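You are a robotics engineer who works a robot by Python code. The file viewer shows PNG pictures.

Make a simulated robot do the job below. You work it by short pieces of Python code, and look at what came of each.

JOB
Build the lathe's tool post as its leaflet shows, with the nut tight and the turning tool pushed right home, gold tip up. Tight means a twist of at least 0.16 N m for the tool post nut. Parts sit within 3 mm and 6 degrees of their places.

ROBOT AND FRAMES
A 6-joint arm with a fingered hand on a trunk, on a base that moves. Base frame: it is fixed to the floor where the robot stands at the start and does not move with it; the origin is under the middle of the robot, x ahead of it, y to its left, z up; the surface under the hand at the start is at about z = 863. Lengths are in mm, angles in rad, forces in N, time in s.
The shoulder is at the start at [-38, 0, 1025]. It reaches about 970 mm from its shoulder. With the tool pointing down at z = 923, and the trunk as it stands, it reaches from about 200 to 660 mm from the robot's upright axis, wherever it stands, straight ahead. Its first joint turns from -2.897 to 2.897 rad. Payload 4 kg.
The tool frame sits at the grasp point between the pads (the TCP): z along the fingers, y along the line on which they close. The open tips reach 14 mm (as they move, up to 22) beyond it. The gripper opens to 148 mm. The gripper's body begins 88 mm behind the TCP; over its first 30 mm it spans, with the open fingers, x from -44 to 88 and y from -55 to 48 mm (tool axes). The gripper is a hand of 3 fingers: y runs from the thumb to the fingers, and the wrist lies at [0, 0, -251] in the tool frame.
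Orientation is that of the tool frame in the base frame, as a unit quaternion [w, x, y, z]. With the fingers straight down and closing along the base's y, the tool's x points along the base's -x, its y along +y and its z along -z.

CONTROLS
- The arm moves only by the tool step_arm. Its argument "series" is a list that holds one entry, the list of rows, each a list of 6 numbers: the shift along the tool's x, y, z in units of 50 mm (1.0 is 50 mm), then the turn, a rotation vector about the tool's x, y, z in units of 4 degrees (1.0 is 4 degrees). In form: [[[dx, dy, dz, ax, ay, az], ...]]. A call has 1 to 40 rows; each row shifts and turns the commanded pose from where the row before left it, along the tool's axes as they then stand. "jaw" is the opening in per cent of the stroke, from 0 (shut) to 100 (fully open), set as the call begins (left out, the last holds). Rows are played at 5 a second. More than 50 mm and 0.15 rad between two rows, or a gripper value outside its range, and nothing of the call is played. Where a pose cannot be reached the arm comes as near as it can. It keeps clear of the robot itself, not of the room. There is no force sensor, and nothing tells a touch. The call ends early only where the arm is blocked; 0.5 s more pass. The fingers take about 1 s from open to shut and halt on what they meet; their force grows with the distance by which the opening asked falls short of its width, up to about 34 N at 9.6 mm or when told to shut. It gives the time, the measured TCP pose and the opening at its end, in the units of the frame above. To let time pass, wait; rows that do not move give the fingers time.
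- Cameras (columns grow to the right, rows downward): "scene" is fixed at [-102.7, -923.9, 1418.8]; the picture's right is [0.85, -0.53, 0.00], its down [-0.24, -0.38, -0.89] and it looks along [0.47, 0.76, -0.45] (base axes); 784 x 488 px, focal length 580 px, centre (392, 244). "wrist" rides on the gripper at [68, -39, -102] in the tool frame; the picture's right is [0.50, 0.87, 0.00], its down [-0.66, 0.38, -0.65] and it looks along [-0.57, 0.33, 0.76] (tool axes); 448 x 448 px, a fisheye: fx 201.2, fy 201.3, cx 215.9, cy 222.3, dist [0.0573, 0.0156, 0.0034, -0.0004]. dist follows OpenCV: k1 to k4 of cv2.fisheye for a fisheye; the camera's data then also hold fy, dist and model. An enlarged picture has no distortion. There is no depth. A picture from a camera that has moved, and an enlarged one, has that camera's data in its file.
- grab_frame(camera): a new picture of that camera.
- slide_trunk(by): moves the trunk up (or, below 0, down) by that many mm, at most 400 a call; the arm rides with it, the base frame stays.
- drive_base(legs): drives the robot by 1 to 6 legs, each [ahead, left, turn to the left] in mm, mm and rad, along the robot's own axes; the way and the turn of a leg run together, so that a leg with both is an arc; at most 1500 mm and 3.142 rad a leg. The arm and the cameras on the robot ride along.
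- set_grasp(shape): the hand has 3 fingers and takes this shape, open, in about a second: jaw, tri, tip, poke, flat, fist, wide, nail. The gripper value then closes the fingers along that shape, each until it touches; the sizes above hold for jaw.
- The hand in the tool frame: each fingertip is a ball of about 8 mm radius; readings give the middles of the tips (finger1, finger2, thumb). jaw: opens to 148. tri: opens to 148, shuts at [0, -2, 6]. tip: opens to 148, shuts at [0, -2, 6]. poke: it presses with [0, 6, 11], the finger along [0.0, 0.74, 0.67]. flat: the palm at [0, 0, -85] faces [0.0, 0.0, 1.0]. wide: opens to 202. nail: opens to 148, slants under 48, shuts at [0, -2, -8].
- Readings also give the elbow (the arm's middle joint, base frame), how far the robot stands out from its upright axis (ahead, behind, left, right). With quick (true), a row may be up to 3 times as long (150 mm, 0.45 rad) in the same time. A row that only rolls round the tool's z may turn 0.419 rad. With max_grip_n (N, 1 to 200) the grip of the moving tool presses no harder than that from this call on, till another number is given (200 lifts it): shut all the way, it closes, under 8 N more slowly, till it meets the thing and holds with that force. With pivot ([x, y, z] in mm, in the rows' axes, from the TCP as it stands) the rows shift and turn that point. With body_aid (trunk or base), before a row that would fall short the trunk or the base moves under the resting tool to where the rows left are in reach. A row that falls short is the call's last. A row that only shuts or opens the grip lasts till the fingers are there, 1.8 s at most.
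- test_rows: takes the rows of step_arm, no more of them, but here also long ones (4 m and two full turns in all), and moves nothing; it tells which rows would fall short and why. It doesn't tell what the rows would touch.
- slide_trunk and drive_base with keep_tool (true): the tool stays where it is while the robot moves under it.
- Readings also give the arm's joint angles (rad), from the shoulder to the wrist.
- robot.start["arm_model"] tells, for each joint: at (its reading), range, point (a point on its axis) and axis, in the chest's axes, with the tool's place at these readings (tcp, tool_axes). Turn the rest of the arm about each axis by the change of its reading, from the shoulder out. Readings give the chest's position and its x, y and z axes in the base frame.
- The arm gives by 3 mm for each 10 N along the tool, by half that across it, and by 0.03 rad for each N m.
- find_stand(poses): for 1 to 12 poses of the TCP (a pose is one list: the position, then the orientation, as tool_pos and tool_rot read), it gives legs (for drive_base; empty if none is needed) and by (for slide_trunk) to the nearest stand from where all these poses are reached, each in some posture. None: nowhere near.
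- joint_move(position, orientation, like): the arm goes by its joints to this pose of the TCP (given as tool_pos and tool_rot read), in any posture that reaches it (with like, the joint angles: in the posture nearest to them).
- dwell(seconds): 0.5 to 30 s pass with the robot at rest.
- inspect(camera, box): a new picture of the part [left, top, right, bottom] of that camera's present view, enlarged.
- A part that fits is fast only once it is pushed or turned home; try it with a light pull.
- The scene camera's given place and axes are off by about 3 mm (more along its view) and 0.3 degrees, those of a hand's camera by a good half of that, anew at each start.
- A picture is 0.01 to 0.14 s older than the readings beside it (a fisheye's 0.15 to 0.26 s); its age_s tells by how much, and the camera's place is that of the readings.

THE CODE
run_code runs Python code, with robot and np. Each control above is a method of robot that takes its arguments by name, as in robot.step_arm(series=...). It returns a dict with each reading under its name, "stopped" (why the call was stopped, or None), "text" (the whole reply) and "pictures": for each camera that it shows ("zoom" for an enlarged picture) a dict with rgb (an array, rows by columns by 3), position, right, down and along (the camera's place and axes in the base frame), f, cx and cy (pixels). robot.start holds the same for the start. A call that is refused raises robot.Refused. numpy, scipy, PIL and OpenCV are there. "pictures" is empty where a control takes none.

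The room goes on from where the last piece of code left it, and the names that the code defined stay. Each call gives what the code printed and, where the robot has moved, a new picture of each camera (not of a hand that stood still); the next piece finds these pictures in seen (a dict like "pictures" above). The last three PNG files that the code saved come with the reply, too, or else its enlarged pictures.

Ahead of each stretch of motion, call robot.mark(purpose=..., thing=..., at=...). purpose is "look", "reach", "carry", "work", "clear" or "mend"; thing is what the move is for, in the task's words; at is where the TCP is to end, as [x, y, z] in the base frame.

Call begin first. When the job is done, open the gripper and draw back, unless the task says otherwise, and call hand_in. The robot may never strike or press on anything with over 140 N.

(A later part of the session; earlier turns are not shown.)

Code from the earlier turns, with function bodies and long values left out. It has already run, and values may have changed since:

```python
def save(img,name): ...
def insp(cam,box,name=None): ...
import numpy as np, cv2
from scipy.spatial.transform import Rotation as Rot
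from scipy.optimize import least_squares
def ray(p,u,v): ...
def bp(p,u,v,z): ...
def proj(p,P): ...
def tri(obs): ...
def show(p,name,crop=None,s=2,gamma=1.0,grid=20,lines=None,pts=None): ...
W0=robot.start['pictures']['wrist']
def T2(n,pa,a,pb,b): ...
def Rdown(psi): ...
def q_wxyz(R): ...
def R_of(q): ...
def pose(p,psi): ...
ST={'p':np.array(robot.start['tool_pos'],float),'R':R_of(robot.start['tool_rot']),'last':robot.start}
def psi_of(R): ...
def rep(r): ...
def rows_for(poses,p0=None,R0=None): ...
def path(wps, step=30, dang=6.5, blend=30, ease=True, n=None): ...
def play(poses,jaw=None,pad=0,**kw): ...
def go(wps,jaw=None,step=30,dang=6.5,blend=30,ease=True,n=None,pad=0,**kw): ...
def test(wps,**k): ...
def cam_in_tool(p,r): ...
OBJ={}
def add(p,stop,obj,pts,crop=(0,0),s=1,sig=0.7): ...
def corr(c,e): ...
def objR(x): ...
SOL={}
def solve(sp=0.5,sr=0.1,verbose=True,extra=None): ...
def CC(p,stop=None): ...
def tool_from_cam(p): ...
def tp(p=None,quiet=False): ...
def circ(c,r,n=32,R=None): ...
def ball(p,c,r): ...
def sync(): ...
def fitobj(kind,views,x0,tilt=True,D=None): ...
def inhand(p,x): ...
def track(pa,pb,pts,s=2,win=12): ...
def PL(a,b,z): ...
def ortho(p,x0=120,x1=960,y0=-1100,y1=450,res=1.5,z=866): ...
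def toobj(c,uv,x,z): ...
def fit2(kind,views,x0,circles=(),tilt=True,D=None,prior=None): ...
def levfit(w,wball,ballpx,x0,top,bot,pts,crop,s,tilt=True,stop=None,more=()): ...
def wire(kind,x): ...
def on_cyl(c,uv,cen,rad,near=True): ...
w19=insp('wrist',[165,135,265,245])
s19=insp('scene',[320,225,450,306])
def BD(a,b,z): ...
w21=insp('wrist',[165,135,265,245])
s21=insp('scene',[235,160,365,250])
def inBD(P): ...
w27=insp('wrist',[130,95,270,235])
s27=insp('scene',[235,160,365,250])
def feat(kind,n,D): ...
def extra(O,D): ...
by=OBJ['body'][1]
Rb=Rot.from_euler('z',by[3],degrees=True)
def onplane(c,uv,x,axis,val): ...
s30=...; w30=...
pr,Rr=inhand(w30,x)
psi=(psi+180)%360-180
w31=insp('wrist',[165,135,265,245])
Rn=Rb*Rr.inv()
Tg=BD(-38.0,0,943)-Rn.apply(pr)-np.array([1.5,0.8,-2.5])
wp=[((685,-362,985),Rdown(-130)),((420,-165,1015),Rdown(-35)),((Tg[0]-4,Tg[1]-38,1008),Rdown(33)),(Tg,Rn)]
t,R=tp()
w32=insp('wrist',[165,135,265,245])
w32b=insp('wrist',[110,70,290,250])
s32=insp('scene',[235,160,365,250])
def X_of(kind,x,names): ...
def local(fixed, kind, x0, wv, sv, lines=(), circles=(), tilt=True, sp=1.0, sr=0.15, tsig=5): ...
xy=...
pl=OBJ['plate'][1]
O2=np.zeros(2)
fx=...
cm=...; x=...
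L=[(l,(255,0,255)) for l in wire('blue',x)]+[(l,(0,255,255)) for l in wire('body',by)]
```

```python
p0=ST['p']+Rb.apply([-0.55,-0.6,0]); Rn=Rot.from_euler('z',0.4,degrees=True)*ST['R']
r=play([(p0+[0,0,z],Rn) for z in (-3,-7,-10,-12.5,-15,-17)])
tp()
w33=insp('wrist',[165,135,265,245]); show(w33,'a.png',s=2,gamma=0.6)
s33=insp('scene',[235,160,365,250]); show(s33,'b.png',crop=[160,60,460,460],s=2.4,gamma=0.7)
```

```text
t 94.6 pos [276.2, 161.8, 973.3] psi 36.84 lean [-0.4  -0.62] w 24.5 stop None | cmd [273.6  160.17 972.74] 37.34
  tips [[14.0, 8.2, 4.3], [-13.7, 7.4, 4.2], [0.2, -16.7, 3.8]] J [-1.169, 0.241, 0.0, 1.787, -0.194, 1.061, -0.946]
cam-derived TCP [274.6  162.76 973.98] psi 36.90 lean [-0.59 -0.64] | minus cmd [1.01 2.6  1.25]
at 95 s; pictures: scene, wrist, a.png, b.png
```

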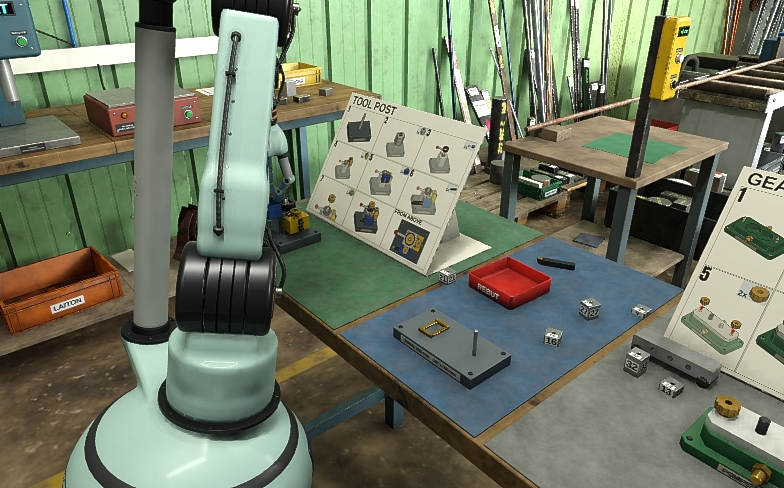

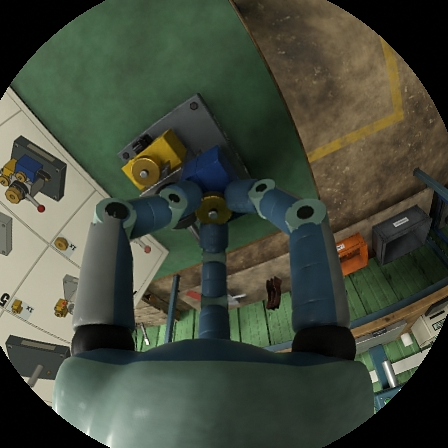

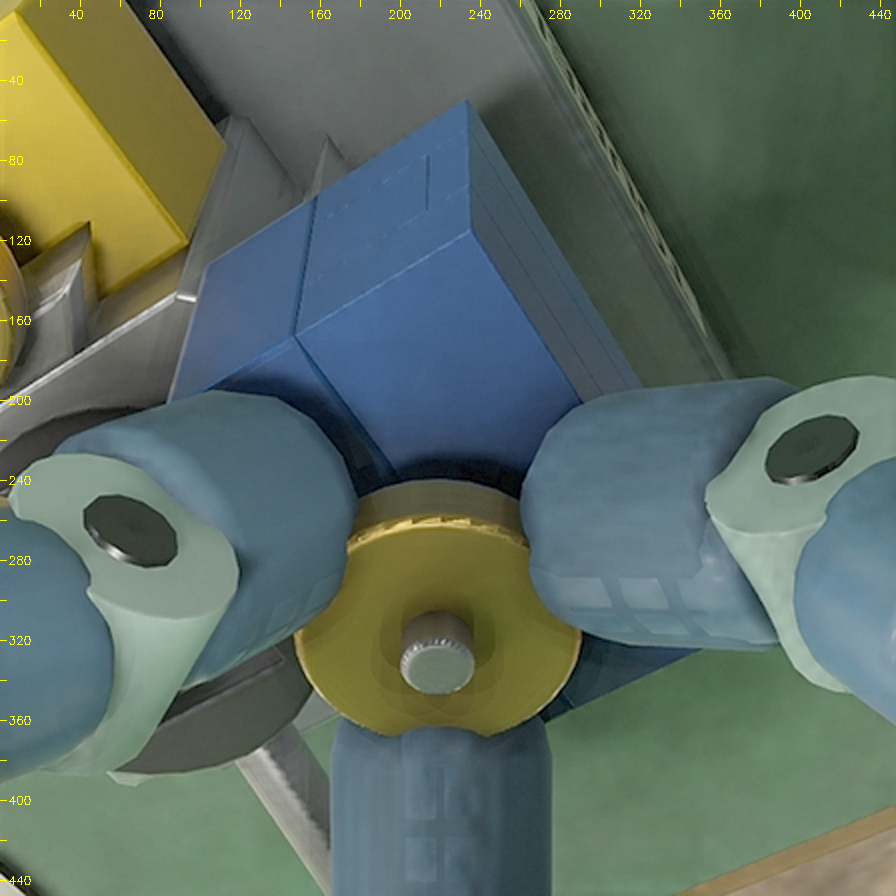

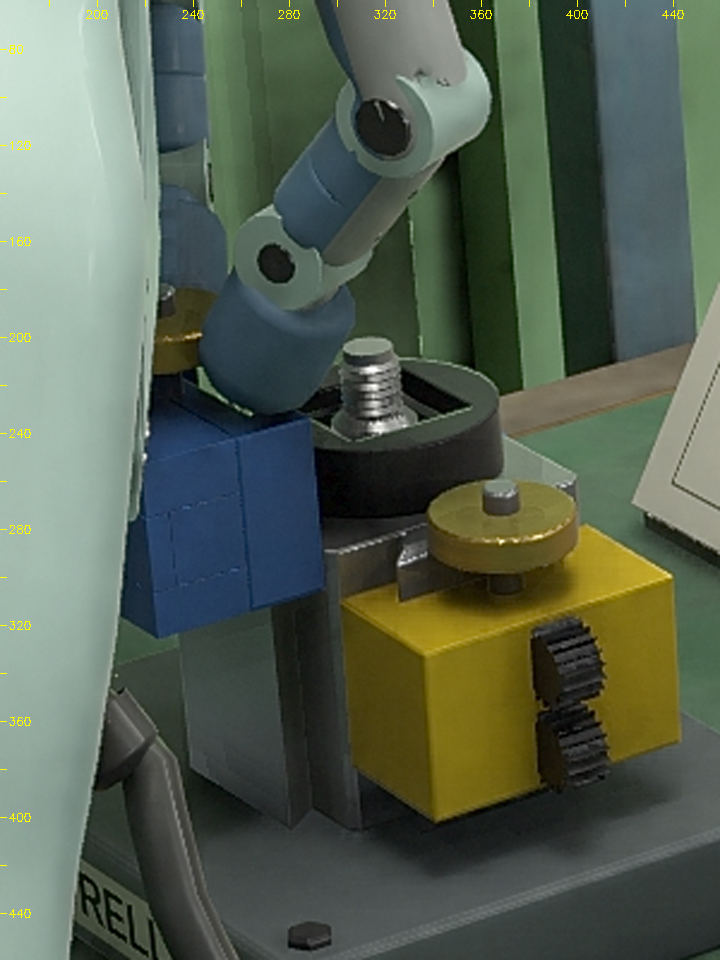

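```python
p0=ST['p'].copy(); sh=Rb.apply([0.8,0,0]); Rn=ST['R']
r=play([(p0+sh*f+[0,0,z],Rn) for f,z in ((0.6,-2),(1,-6),(1,-11),(1,-16),(1,-21),(1,-24.5),(1,-26.5))])
tp()
w34=insp('wrist',[165,135,265,245]); show(w34,'a.png',s=2,gamma=0.6)
s34=insp('scene',[235,160,365,250]); show(s34,'b.png',crop=[160,60,460,460],s=2.4,gamma=0.7)
```

```text
t 96.2 pos [276.3, 161.8, 947.4] psi 36.83 lean [-0.54 -0.54] w 24.4 stop None | cmd [274.39 160.29 946.24] 37.34
  tips [[14.0, 8.2, 4.3], [-13.7, 7.4, 4.2], [0.2, -16.7, 3.8]] J [-1.157, 0.271, 0.0, 1.819, -0.199, 0.997, -0.944]
cam-derived TCP [276.95 162.64 948.98] psi 36.80 lean [-0.58 -0.57] | minus cmd [2.56 2.35 2.74]
at 96 s; pictures: scene, wrist, a.png, b.png
```

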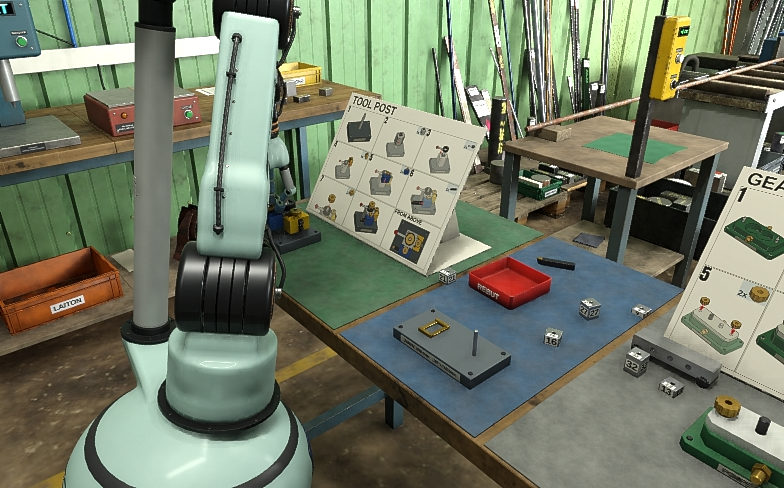

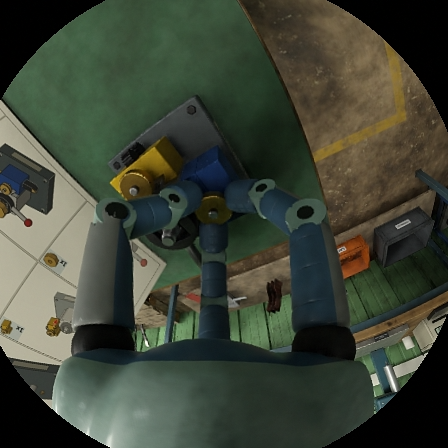

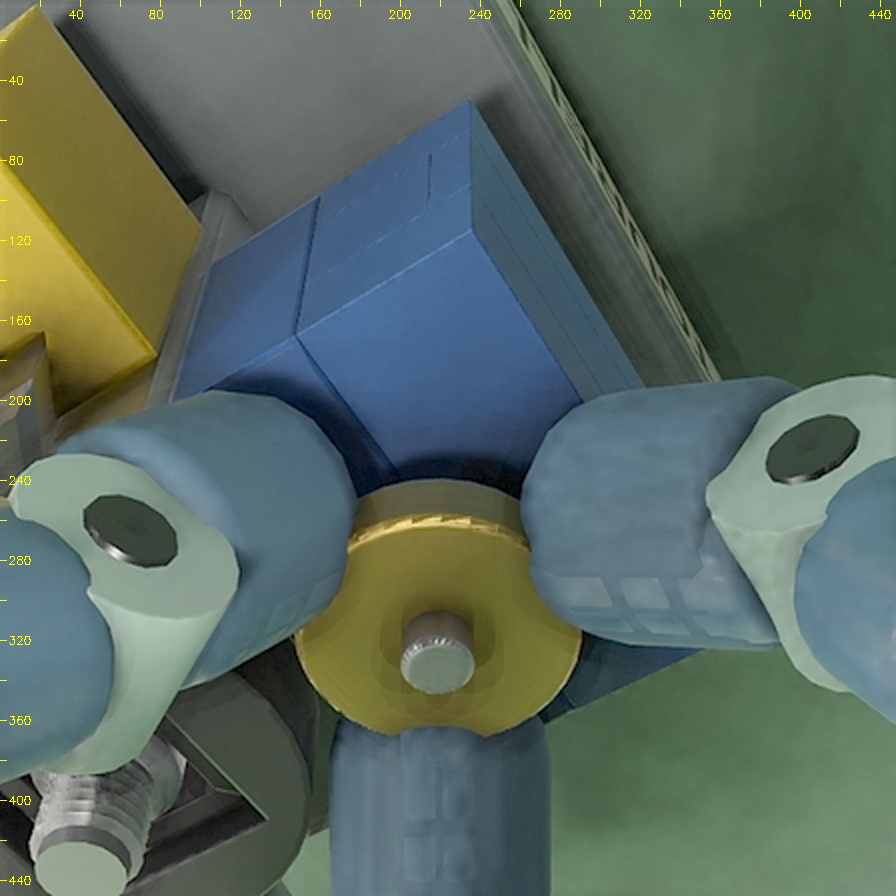

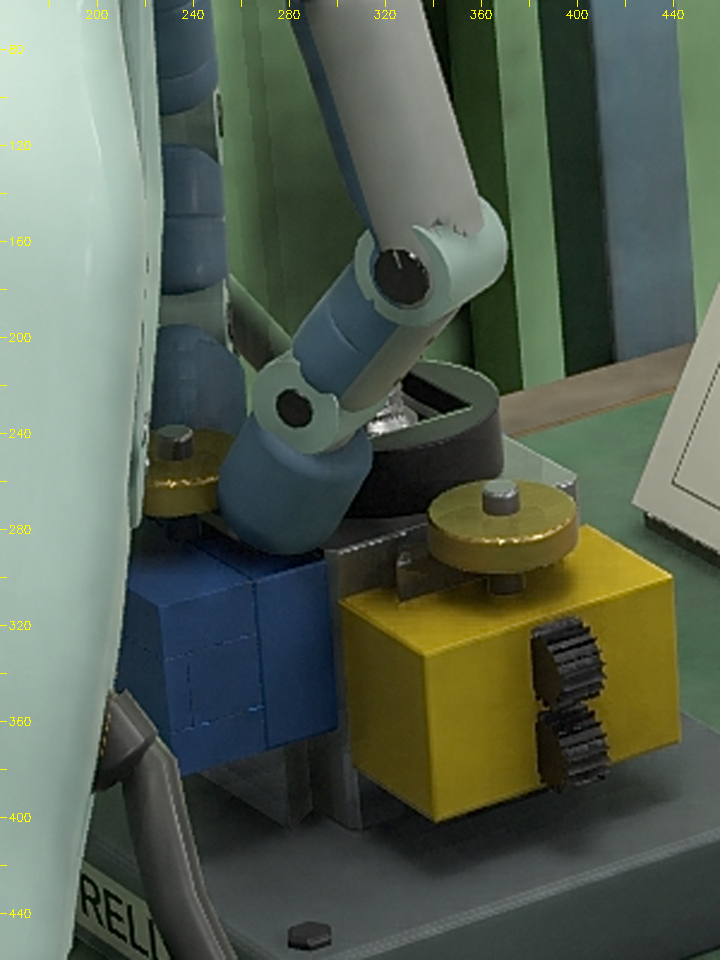

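```python
robot.mark(purpose='clear',thing='blue holder',at=[282,150,1003])
p0=ST['p'].copy()
ps=path([((p0[0],p0[1],988),ST['R']),((281,146,1005),Rdown(39))],step=22,blend=16)
r=play([(p0+[0,0,1.5],ST['R'])]*2+ps,jaw=24)
w35=insp('wrist',[140,95,280,235]); show(w35,'a.png',s=2,gamma=0.6)
s35=insp('scene',[235,160,365,250]); show(s35,'b.png',crop=[160,160,460,460],s=3,gamma=0.7)
```

```text
t 98.0 pos [283.3, 147.4, 1005.4] psi 38.90 lean [-0.25  0.03] w 34.3 stop None | cmd [ 281.  146. 1005.] 39.00
  tips [[22.0, 12.2, 6.0], [-22.1, 13.5, 6.4], [-0.3, -25.0, 5.7]] J [-1.152, 0.176, 0.0, 1.777, -0.188, 1.119, -1.014]
at 98 s; pictures: scene, wrist, a.png, b.png
```

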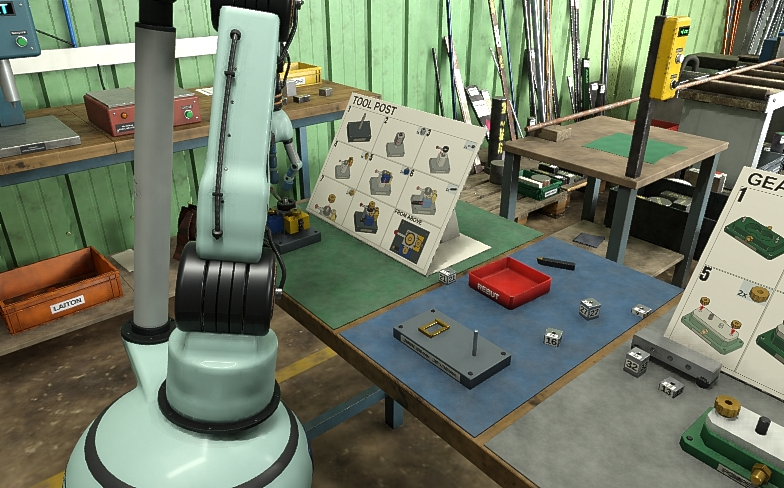

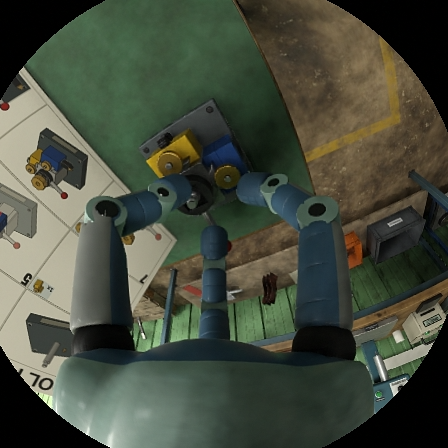

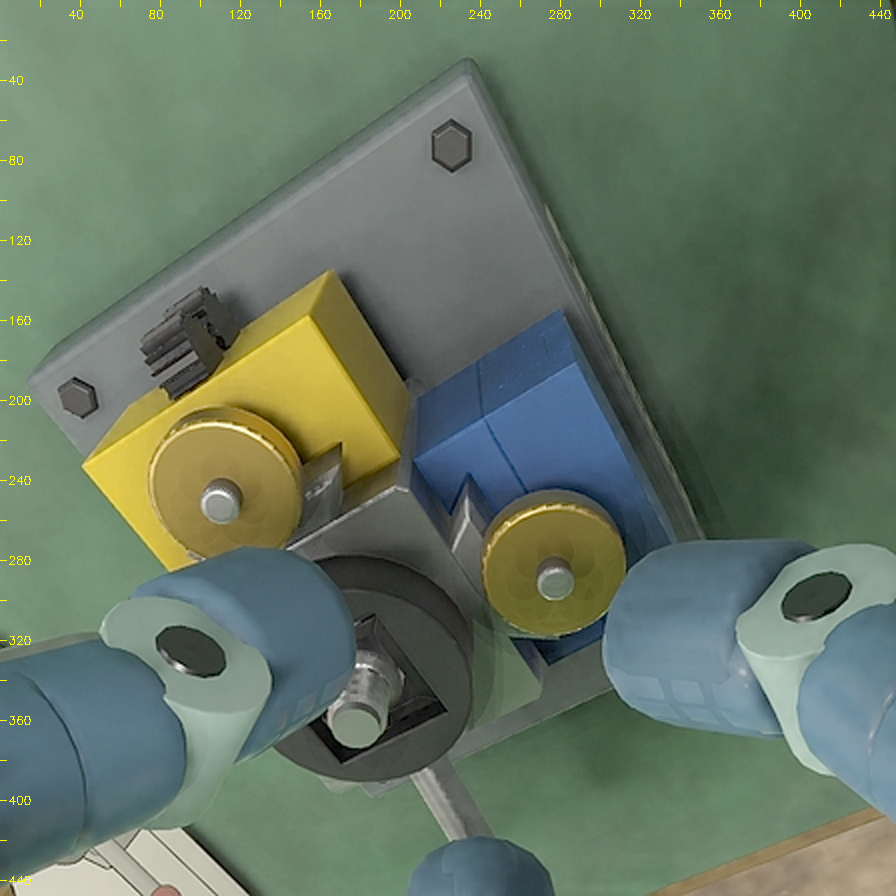

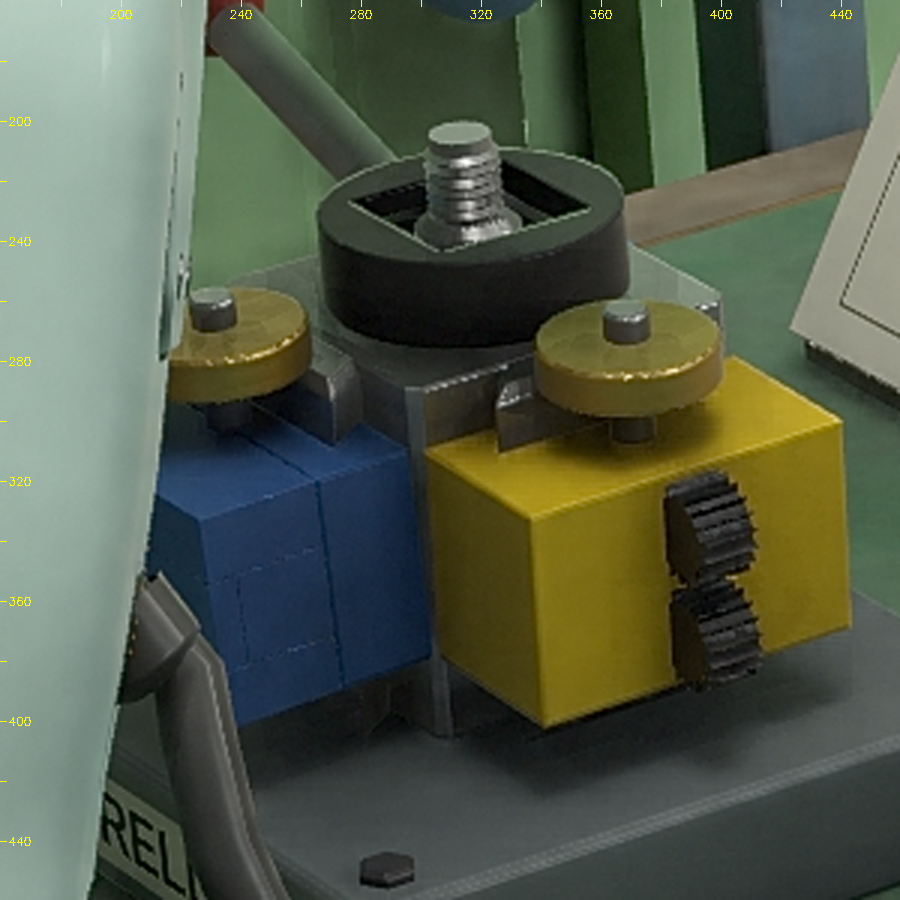

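```python
fx=[(w35,'plate',pl,{'b--':(452,145),'b+-':(79,397),'stud':(357,724)},O2,2),(w35,'yellow',xy,{'ot+':(311,316),'ob+':(333,269),'it+':(401,458),'ot-':(82,466),'screw':(219,503)},O2,2)]
xbm,cm=local(fx,'blue',[276,162,899,8.8],[(w35,{'ot-':(582,358),'ob-':(563,309),'it-':(415,459),'ib-':(419,398),'st-':(470,473),'lt-':(451,516),'it+':(549,665),'screw':(554,582)},O2,2)],[(s35,{'ot-':(199,520),'it-':(408,452),'ib-':(431,658),'screw':(211,297)},np.array([160,160]),3)])
print('rel',inBD(xbm[:3]),xbm[3]-by[3],'wheel bottom',xbm[2]+37.7,by[2]+50)
HOLE=X_of('blue',xbm,[(-7.2,23.44,14.6)])[0]; print('hole',HOLE,inBD(HOLE),'axis',objR(xbm).apply([0,1,0]))
# the plug's outline on the closed end tells the hole's place in the holder
c=CC(s35,'S')
for uv in [(237,575),(318,548),(247,664),(335,637)]: print(onplane(c,(160+uv[0]/3,160+uv[1]/3),xbm,1,-23.44))
for uv in [(430,155),(429,210),(305,289),(314,228)]: print(onplane(CC(w30),np.array(uv)/2,np.array([702.81,-375.43,865.73,193.37,-0.76,0.68]),1,-23.44))
```

```text
cam corr [ 0.47 -0.87 -0.97 -0.05  0.    0.13] obj [275.78 160.58 898.88   9.05   0.92  -1.35] sd [0.22 0.25 0.22 0.32 0.35 0.28] rms 1.39 max 4.8
rel [-37.62  -0.59 898.88] 0.19443982953614203 wheel bottom 936.5792898870061 936.5745370208369
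hole [264.64 182.36 913.57] [-45.28  22.64 913.57] axis [-0.16  0.99  0.01]
[-13.5  -23.44  20.58]
[ -1.6  -23.44  20.52]
[-13.59 -23.44   7.92]
[ -0.64 -23.44   7.44]
[-13.67 -23.44   7.95]
[-13.71 -23.44  20.71]
[ -0.98 -23.44  21.28]
[ -0.83 -23.44   7.91]
at 98 s; pictures: none, as the robot has not moved
```

```python
t,R=tool_from_cam(w19)
def fr(X,az):
    q=R.inv().apply(X-t); e=np.array([np.cos(np.radians(az)),np.sin(np.radians(az))]); return np.array([q[:2]@e,e[0]*q[1]-e[1]*q[0],q[2]])
cs=CC(s19,'S'); cw=CC(w19)
S=lambda u,v:(cs,230+u/2.6,80+v/2.6)
X,e=tri([(cw,812/2,455/2),S(129,416)]); print('f1 distal',fr(X,30),e[0])
X,e=tri([(cw,134/2,529/2),S(528,361)]); print('th distal',fr(X,-90),e[0])
Wf=dict(W0); Wf.update({k:w19[k] for k in('position','right','down','along')}); cf=CC(Wf)
X,e=tri([(cf,306,213),S(22,209)]); print('f1 mid',fr(X,30),e[0])
X,e=tri([(cf,116,211),S(696,208)]); print('th mid',fr(X,-90),e[0])
def onfp(c,uv,az,lat):
    o,d=ray(c,*uv); a=fr(o,az); b=fr(o+d,az)-a; return a+b*(lat-a[1])/b[1]
# outline of finger 1 in its own plane
for uv in [(292,455),(283,505),(250,542),(205,551),(150,535),(85,497),(70,455),(70,420),(180,348),(255,385),(285,420)]:
    print(uv,onfp(cs,(230+uv[0]/2.6,80+uv[1]/2.6),30,0))
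# side view of the shut hand, for the pad's profile
t,R=tool_from_cam(w21); cs=CC(s21,'S')
for uv in [(352,345),(340,388),(300,410),(250,398),(185,360),(183,345),(240,238),(300,268),(345,305),(135,290),(184,279),(130,200),(215,203)]:
    print('side',uv,onfp(cs,(200+uv[0]/2.5,40+uv[1]/2.5),150,0))
```

```text
f1 distal [34.31 -7.68 -9.3 ] 0.2117426291629019
th distal [ 28.28   8.08 -14.45] 0.0007036963879398061
f1 mid [ 48.76  -9.33 -41.1 ] 0.4459491565656498
th mid [ 50.69   9.48 -40.94] 0.39048530222882977
(292, 455) [7.83 0.   7.16]
(283, 505) [ 9.11  0.   13.56]
(250, 542) [13.67  0.   17.26]
(205, 551) [19.82  0.   16.67]
(150, 535) [27.23  0.   12.33]
(85, 497) [35.84  0.    4.73]
(70, 455) [37.73  0.   -1.41]
(70, 420) [37.64  0.   -6.02]
(180, 348) [ 22.86   0.   -11.39]
(255, 385) [12.81  0.   -3.65]
(285, 420) [8.76 0.   2.18]
side (352, 345) [9.24 0.   4.39]
side (340, 388) [11.56  0.   11.29]
side (300, 410) [17.83  0.   14.51]
side (250, 398) [25.17  0.   12.08]
side (185, 360) [34.37  0.    5.31]
side (183, 345) [34.46  0.    2.87]
side (240, 238) [ 24.6    0.   -13.84]
side (300, 268) [16.07  0.   -8.51]
side (345, 305) [ 9.81  0.   -2.15]
side (135, 290) [40.84  0.   -6.42]
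side (184, 279) [33.43  0.   -7.76]
side (130, 200) [ 40.34   0.   -20.83]
side (215, 203) [ 27.85   0.   -19.64]
at 98 s; pictures: none, as the robot has not moved
```

```python
robot.mark(purpose='reach',thing='turning tool',at=[706,-222,880])
wp=[((435,-190,1025),Rdown(34)),((665,-272,1020),Rdown(28))]
r=go(wp,step=40,dang=8,blend=70,jaw=24)
t,R=tp()
W36=robot.grab_frame(camera='wrist')['pictures']['wrist']
save(ortho(W36,x0=450,x1=900,y0=-300,y1=450,res=0.8),'a.png')
q=proj(W36,[[690,100,870]])[0]; print(q)
a=insp('wrist',[int(q[0]-45),int(q[1]-45),int(q[0]+45),int(q[1]+45)]); show(a,'b.png',s=2,grid=0,gamma=0.8)
```

```text
t 102.1 pos [664.4, -271.7, 1019.4] psi 27.66 lean [-0.19  0.31] w 34.2 stop None | cmd [ 665. -272. 1020.] 28.00
  tips [[21.7, 11.8, 6.6], [-22.1, 13.5, 6.4], [-0.3, -25.0, 5.7]] J [0.042, 0.463, 0.0, 1.119, 0.014, 1.377, -2.091]
cam-derived TCP [ 664.87 -271.45 1019.24] psi 27.66 lean [-0.21  0.34] | minus cmd [-0.13  0.55 -0.76]
[289.05 280.68]
at 102 s; pictures: scene, wrist, a.png, b.png
```

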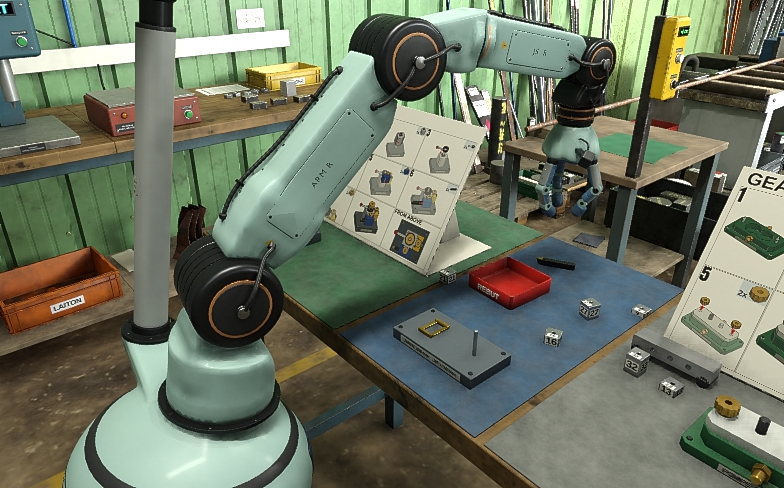

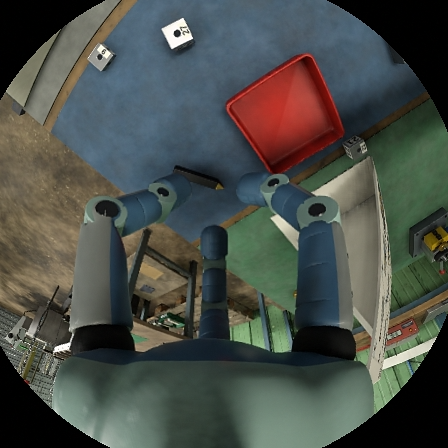

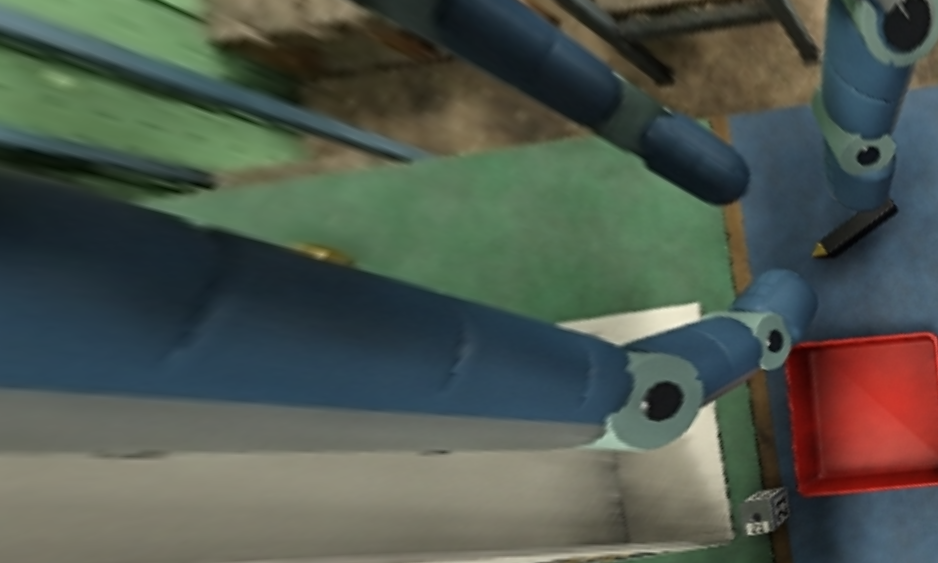

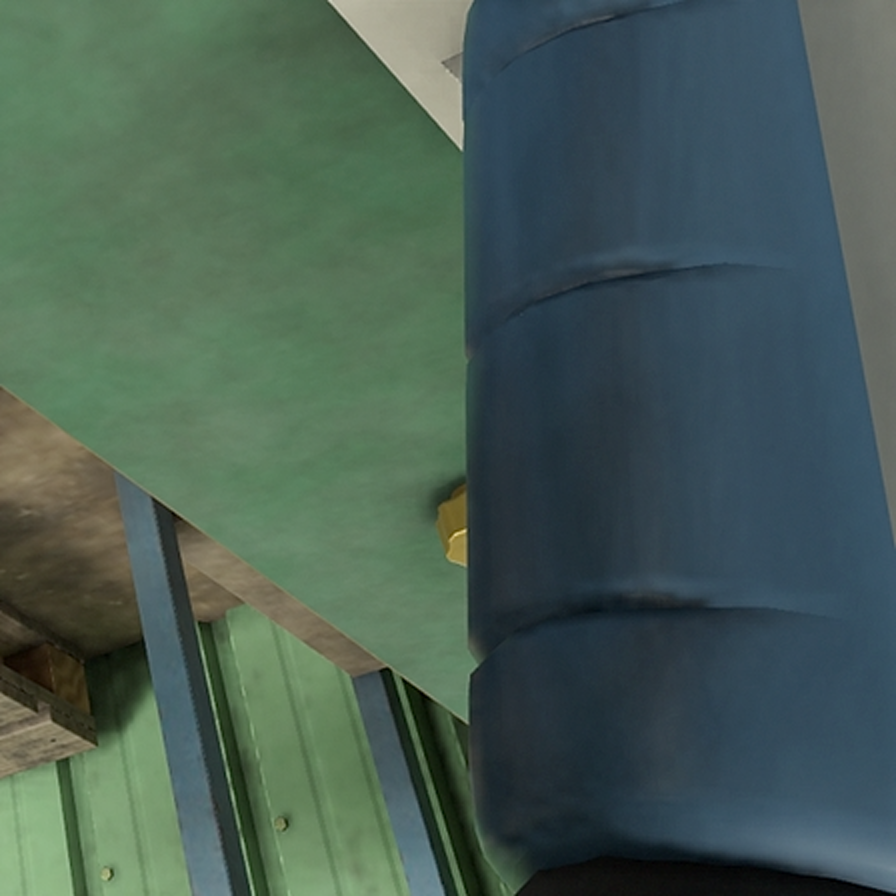

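```python
w36n=insp('wrist',[280,280,312,312]); show(w36n,'a.png',s=2,gamma=0.8)
w36s=insp('wrist',[335,140,415,400]); show(w36s,'b.png',s=2,gamma=0.9)
xt=OBJ['tool0'][1]; print(xt)
def grasp_tool(xt,alpha=7.5,back=12.0,h=10.9):
    # hand pose in the tool's frame: single finger on the +y side (robot's side), pair on -y
    Rt=objR(xt)
    Rh=Rt*Rot.from_euler('y',alpha,degrees=True)*Rdown(180)   # tool-frame y of the hand points to -y of the bar
    c=Rt.apply([-back,-4.6,h])+np.array(xt[:3])               # middle of the three tip balls
    return c-Rh.apply([0,0,6]),Rh
G,Rg=grasp_tool(xt); print(G,psi_of(Rg),np.degrees(Rg.apply([0,0,1])[:2]))
for v in [(16,9.3,6),(-16,9.3,6),(0,-18.5,6)]: print(objR(xt).inv().apply(G+Rg.apply(v)-xt[:3]))
wp=[(G+[-6,-8,75],Rdown(-40)),(G-Rg.apply([0,0,38]),Rg)]
test(wp+[(G,Rg)])
```

```text
[ 696.48 -214.52  864.44  125.88]
[ 706.78 -220.92  881.29] -54.12077580350572 [ 4.38 -6.06]
[  3.86 -13.9    8.81]
[-27.86 -13.9   12.99]
[-12.   13.9  10.9]
every row is in reach
fingertips at the last pose, as now bent (base frame): [[705.0, -198.0, 871.0], [731.0, -233.0, 876.0], [688.0, -237.0, 874.0]]
at 102 s; pictures: scene, wrist, a.png, b.png
```

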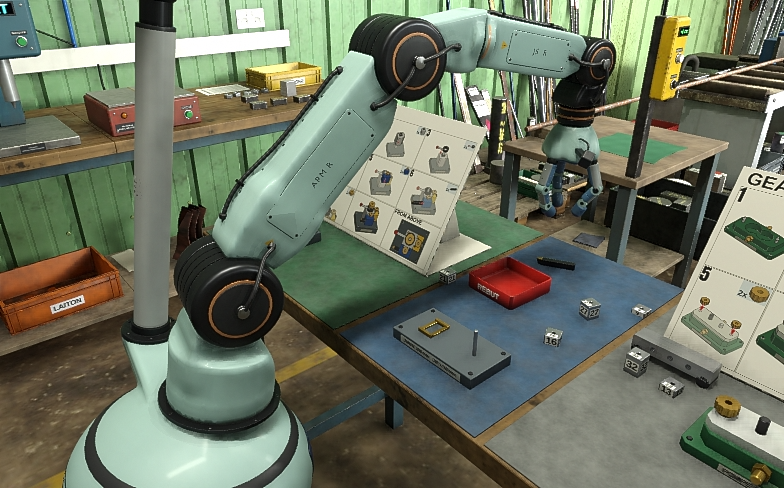

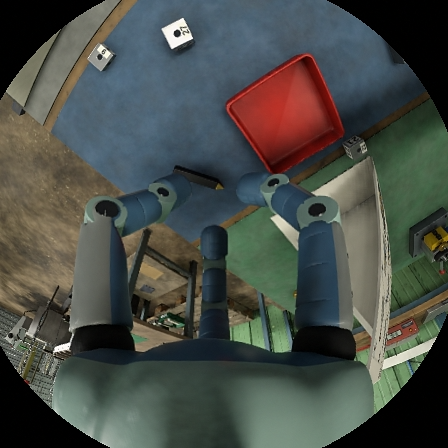

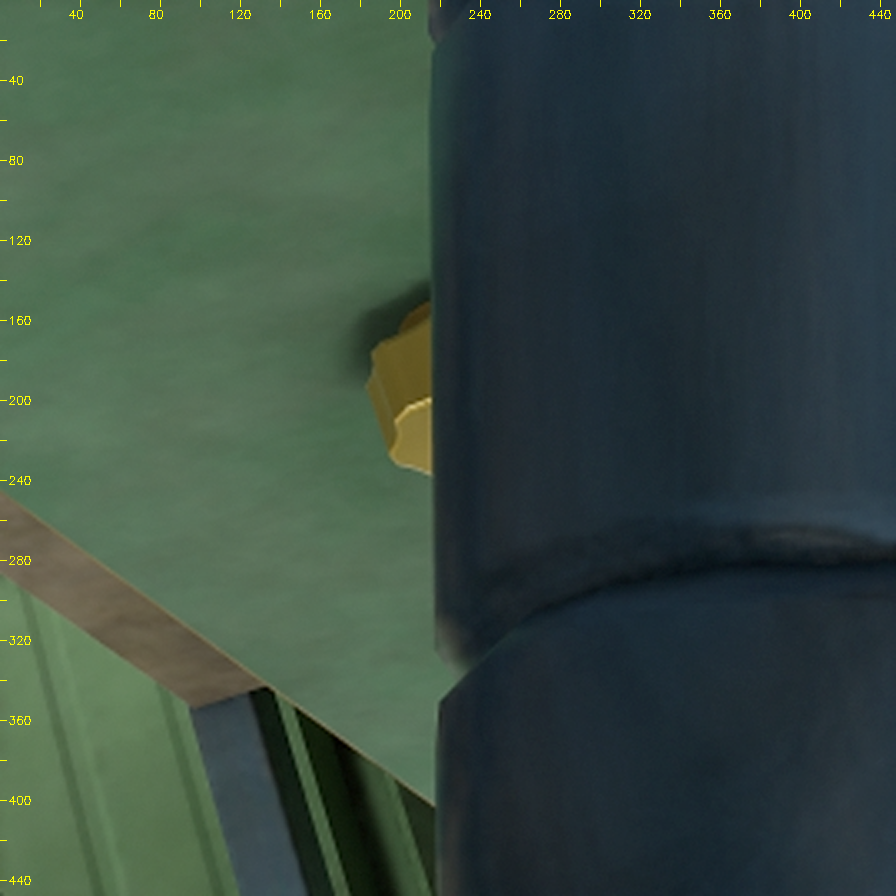

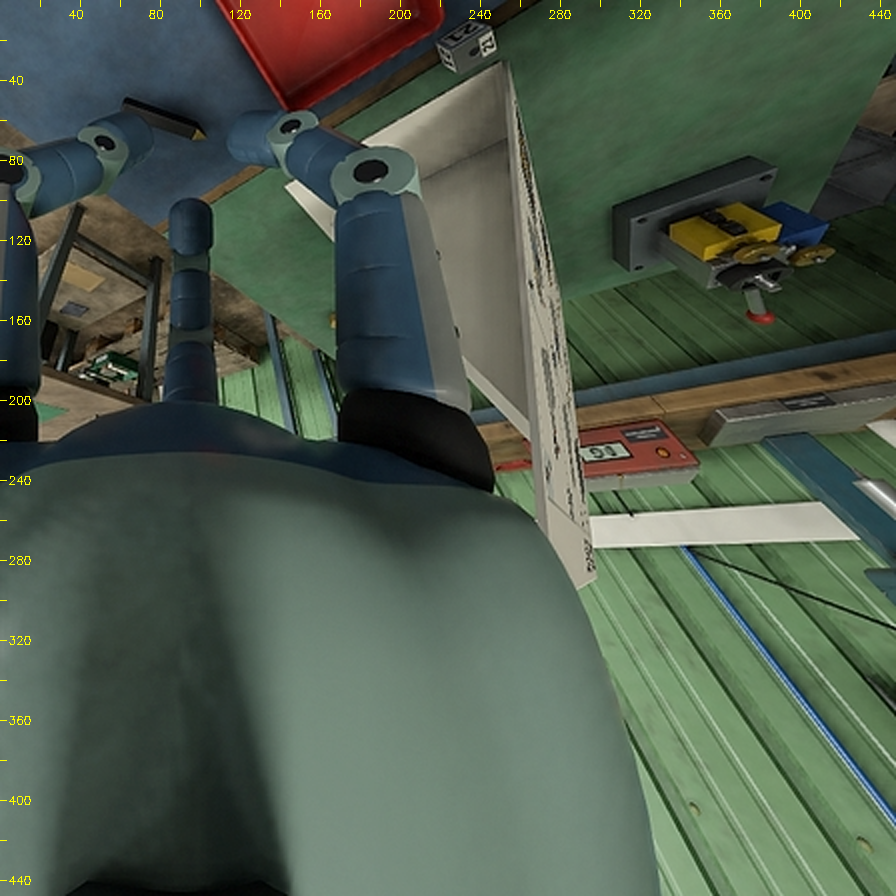

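```python
c=CC(w36n); print('nut collar/base',bp(c,214/1,153,864.5),bp(c,184,192,868),'top',bp(c,195,228,884),bp(c,216,237,884),bp(c,214,199,884))
wp=[(G+[-12,-12,80],Rdown(-30)),(G-Rg.apply([0,0,34]),Rg)]
r=go(wp,step=26,dang=7.5,blend=30)
t,R=tp()
w37=insp('wrist',[165,125,285,245]); show(w37,'a.png',s=2,gamma=0.6)
```

```text
nut collar/base [686.31 168.67 864.5 ] [699.89 179.61 868.  ] top [698.66 169.44 884.  ] [695.1  178.26 884.  ] [688.93 155.51 884.  ]
t 105.3 pos [705.0, -220.1, 913.6] psi -54.53 lean [ 4.17 -6.14] w 34.2 stop None | cmd [ 704.18 -217.32  915.  ] -54.12
  tips [[21.7, 11.8, 6.6], [-22.1, 13.5, 6.4], [-0.3, -25.0, 5.7]] J [-0.098, 0.606, 0.0, 1.176, -0.147, 1.114, -0.454]
cam-derived TCP [ 704.28 -218.52  912.31] psi -54.64 lean [ 4.11 -6.06] | minus cmd [ 0.1  -1.2  -2.69]
at 105 s; pictures: scene, wrist, a.png
```

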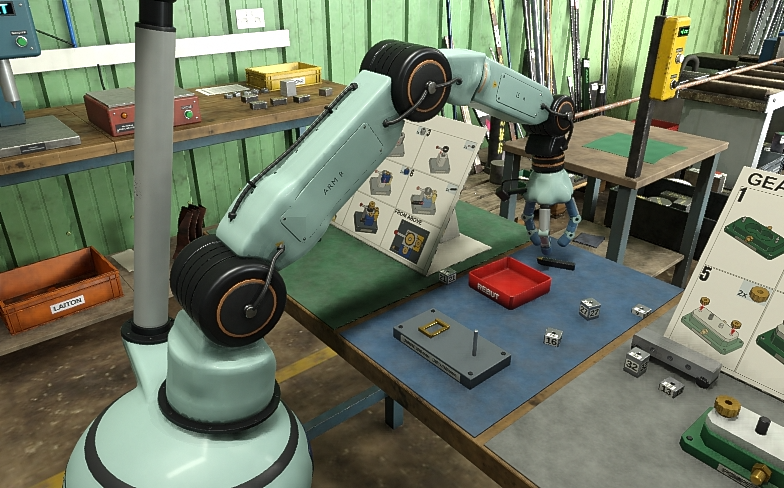

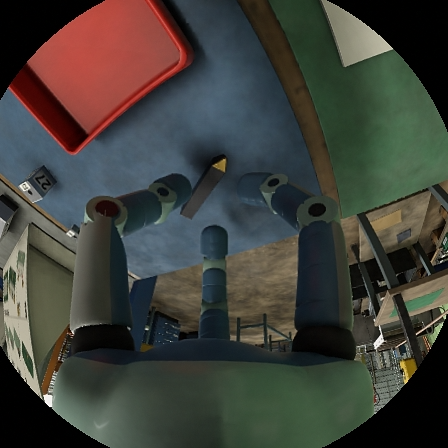

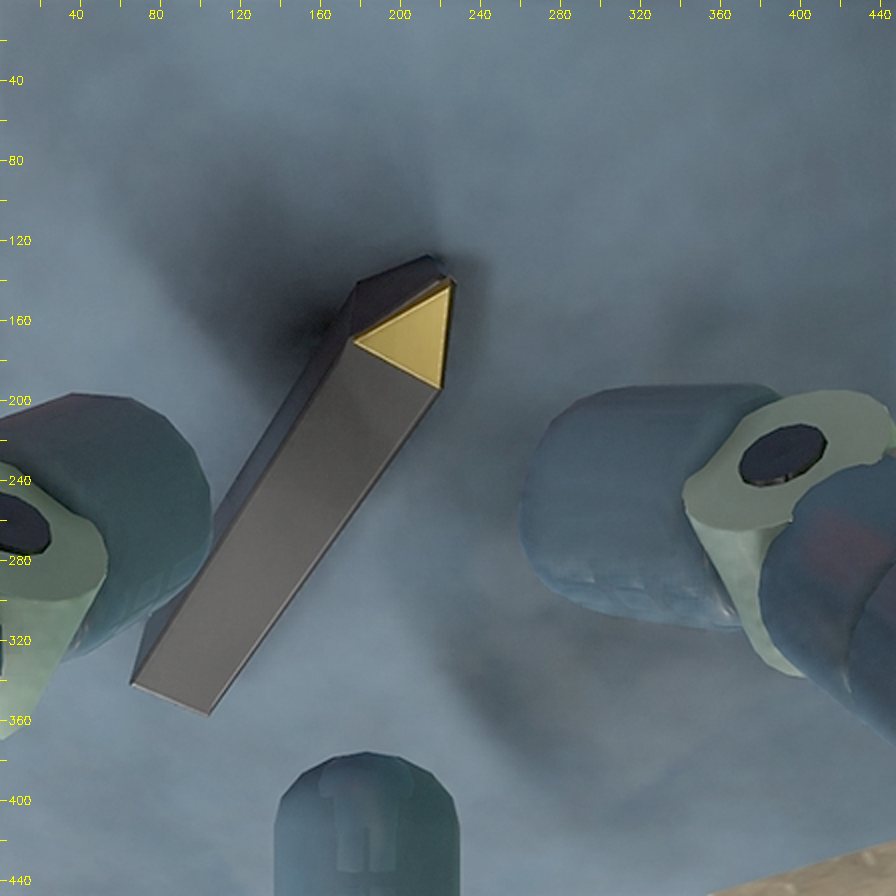

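```python
pts37={'tip':(452,285),'g+':(352,341),'g-':(443,390),'e+':(131,683),'e-':(210,714),'gb+':(357,282)}
x=fit2('tool',[(CC(w37),pts37,(0,0),2)],xt,tilt=False); t,R=tool_from_cam(w37)
print('scene check of finger heights:')
s37=insp('scene',[505,205,600,275]); cs=CC(s37,'S')
tips=[t+R.apply(v) for v in [(21.9,12.6,6),(-21.9,12.6,6),(0,-25.3,6)]]
show(cs,'a.png',s=1.4,gamma=0.7,grid=0,lines=[ball(cs,c,8) for c in tips])
G2,Rg2=grasp_tool(x); print(G2-t, G-t, psi_of(Rg2))
```

```text
fit [ 696.94 -213.82  862.08  125.34] rms 0.60 max 1.2
scene check of finger heights:
[  2.9   -1.79 -33.39] [  2.5   -2.4  -31.02] -54.66356230256618
at 105 s; pictures: a.png
```

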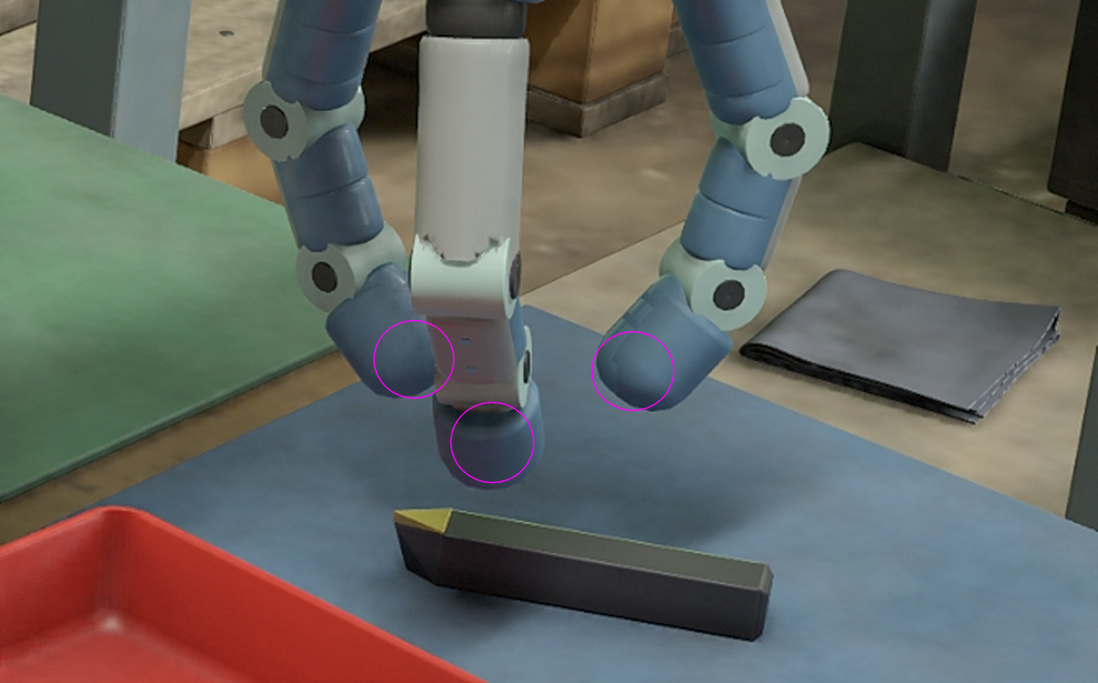

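```python
go([(ST['p']+[2.8,-2.0,-32.6],ST['R'])],step=12)
tp()
w38a=insp('wrist',[150,150,280,280]); show(w38a,'c.png',s=2,gamma=0.6)
r=play([],jaw=9,pad=2)
w38=insp('wrist',[150,150,280,280]); show(w38,'a.png',s=2,gamma=0.6)
s38=insp('scene',[505,215,600,285]); show(s38,'b.png',s=1.4,gamma=0.7)
```

```text
t 106.8 pos [707.1, -220.6, 880.5] psi -54.53 lean [ 4.17 -6.14] w 34.2 stop None | cmd [ 706.98 -219.32  882.4 ] -54.12
  tips [[21.7, 11.8, 6.6], [-22.1, 13.5, 6.4], [-0.3, -25.0, 5.7]] J [-0.094, 0.642, 0.0, 1.203, -0.15, 1.051, -0.45]
cam-derived TCP [ 706.23 -220.72  882.25] psi -54.45 lean [ 4.14 -6.09] | minus cmd [-0.75 -1.4  -0.16]
t 108.1 pos [706.2, -219.5, 883.7] psi -54.52 lean [ 4.27 -6.19] w 20.7 stop None | cmd [ 706.98 -219.32  882.4 ] -54.12
  tips [[7.5, 6.0, 2.9], [-8.1, 4.4, 1.6], [0.1, -13.0, 1.4]] J [-0.094, 0.641, 0.0, 1.199, -0.152, 1.054, -0.45]
at 108 s; pictures: scene, wrist, c.png, a.png, b.png
```

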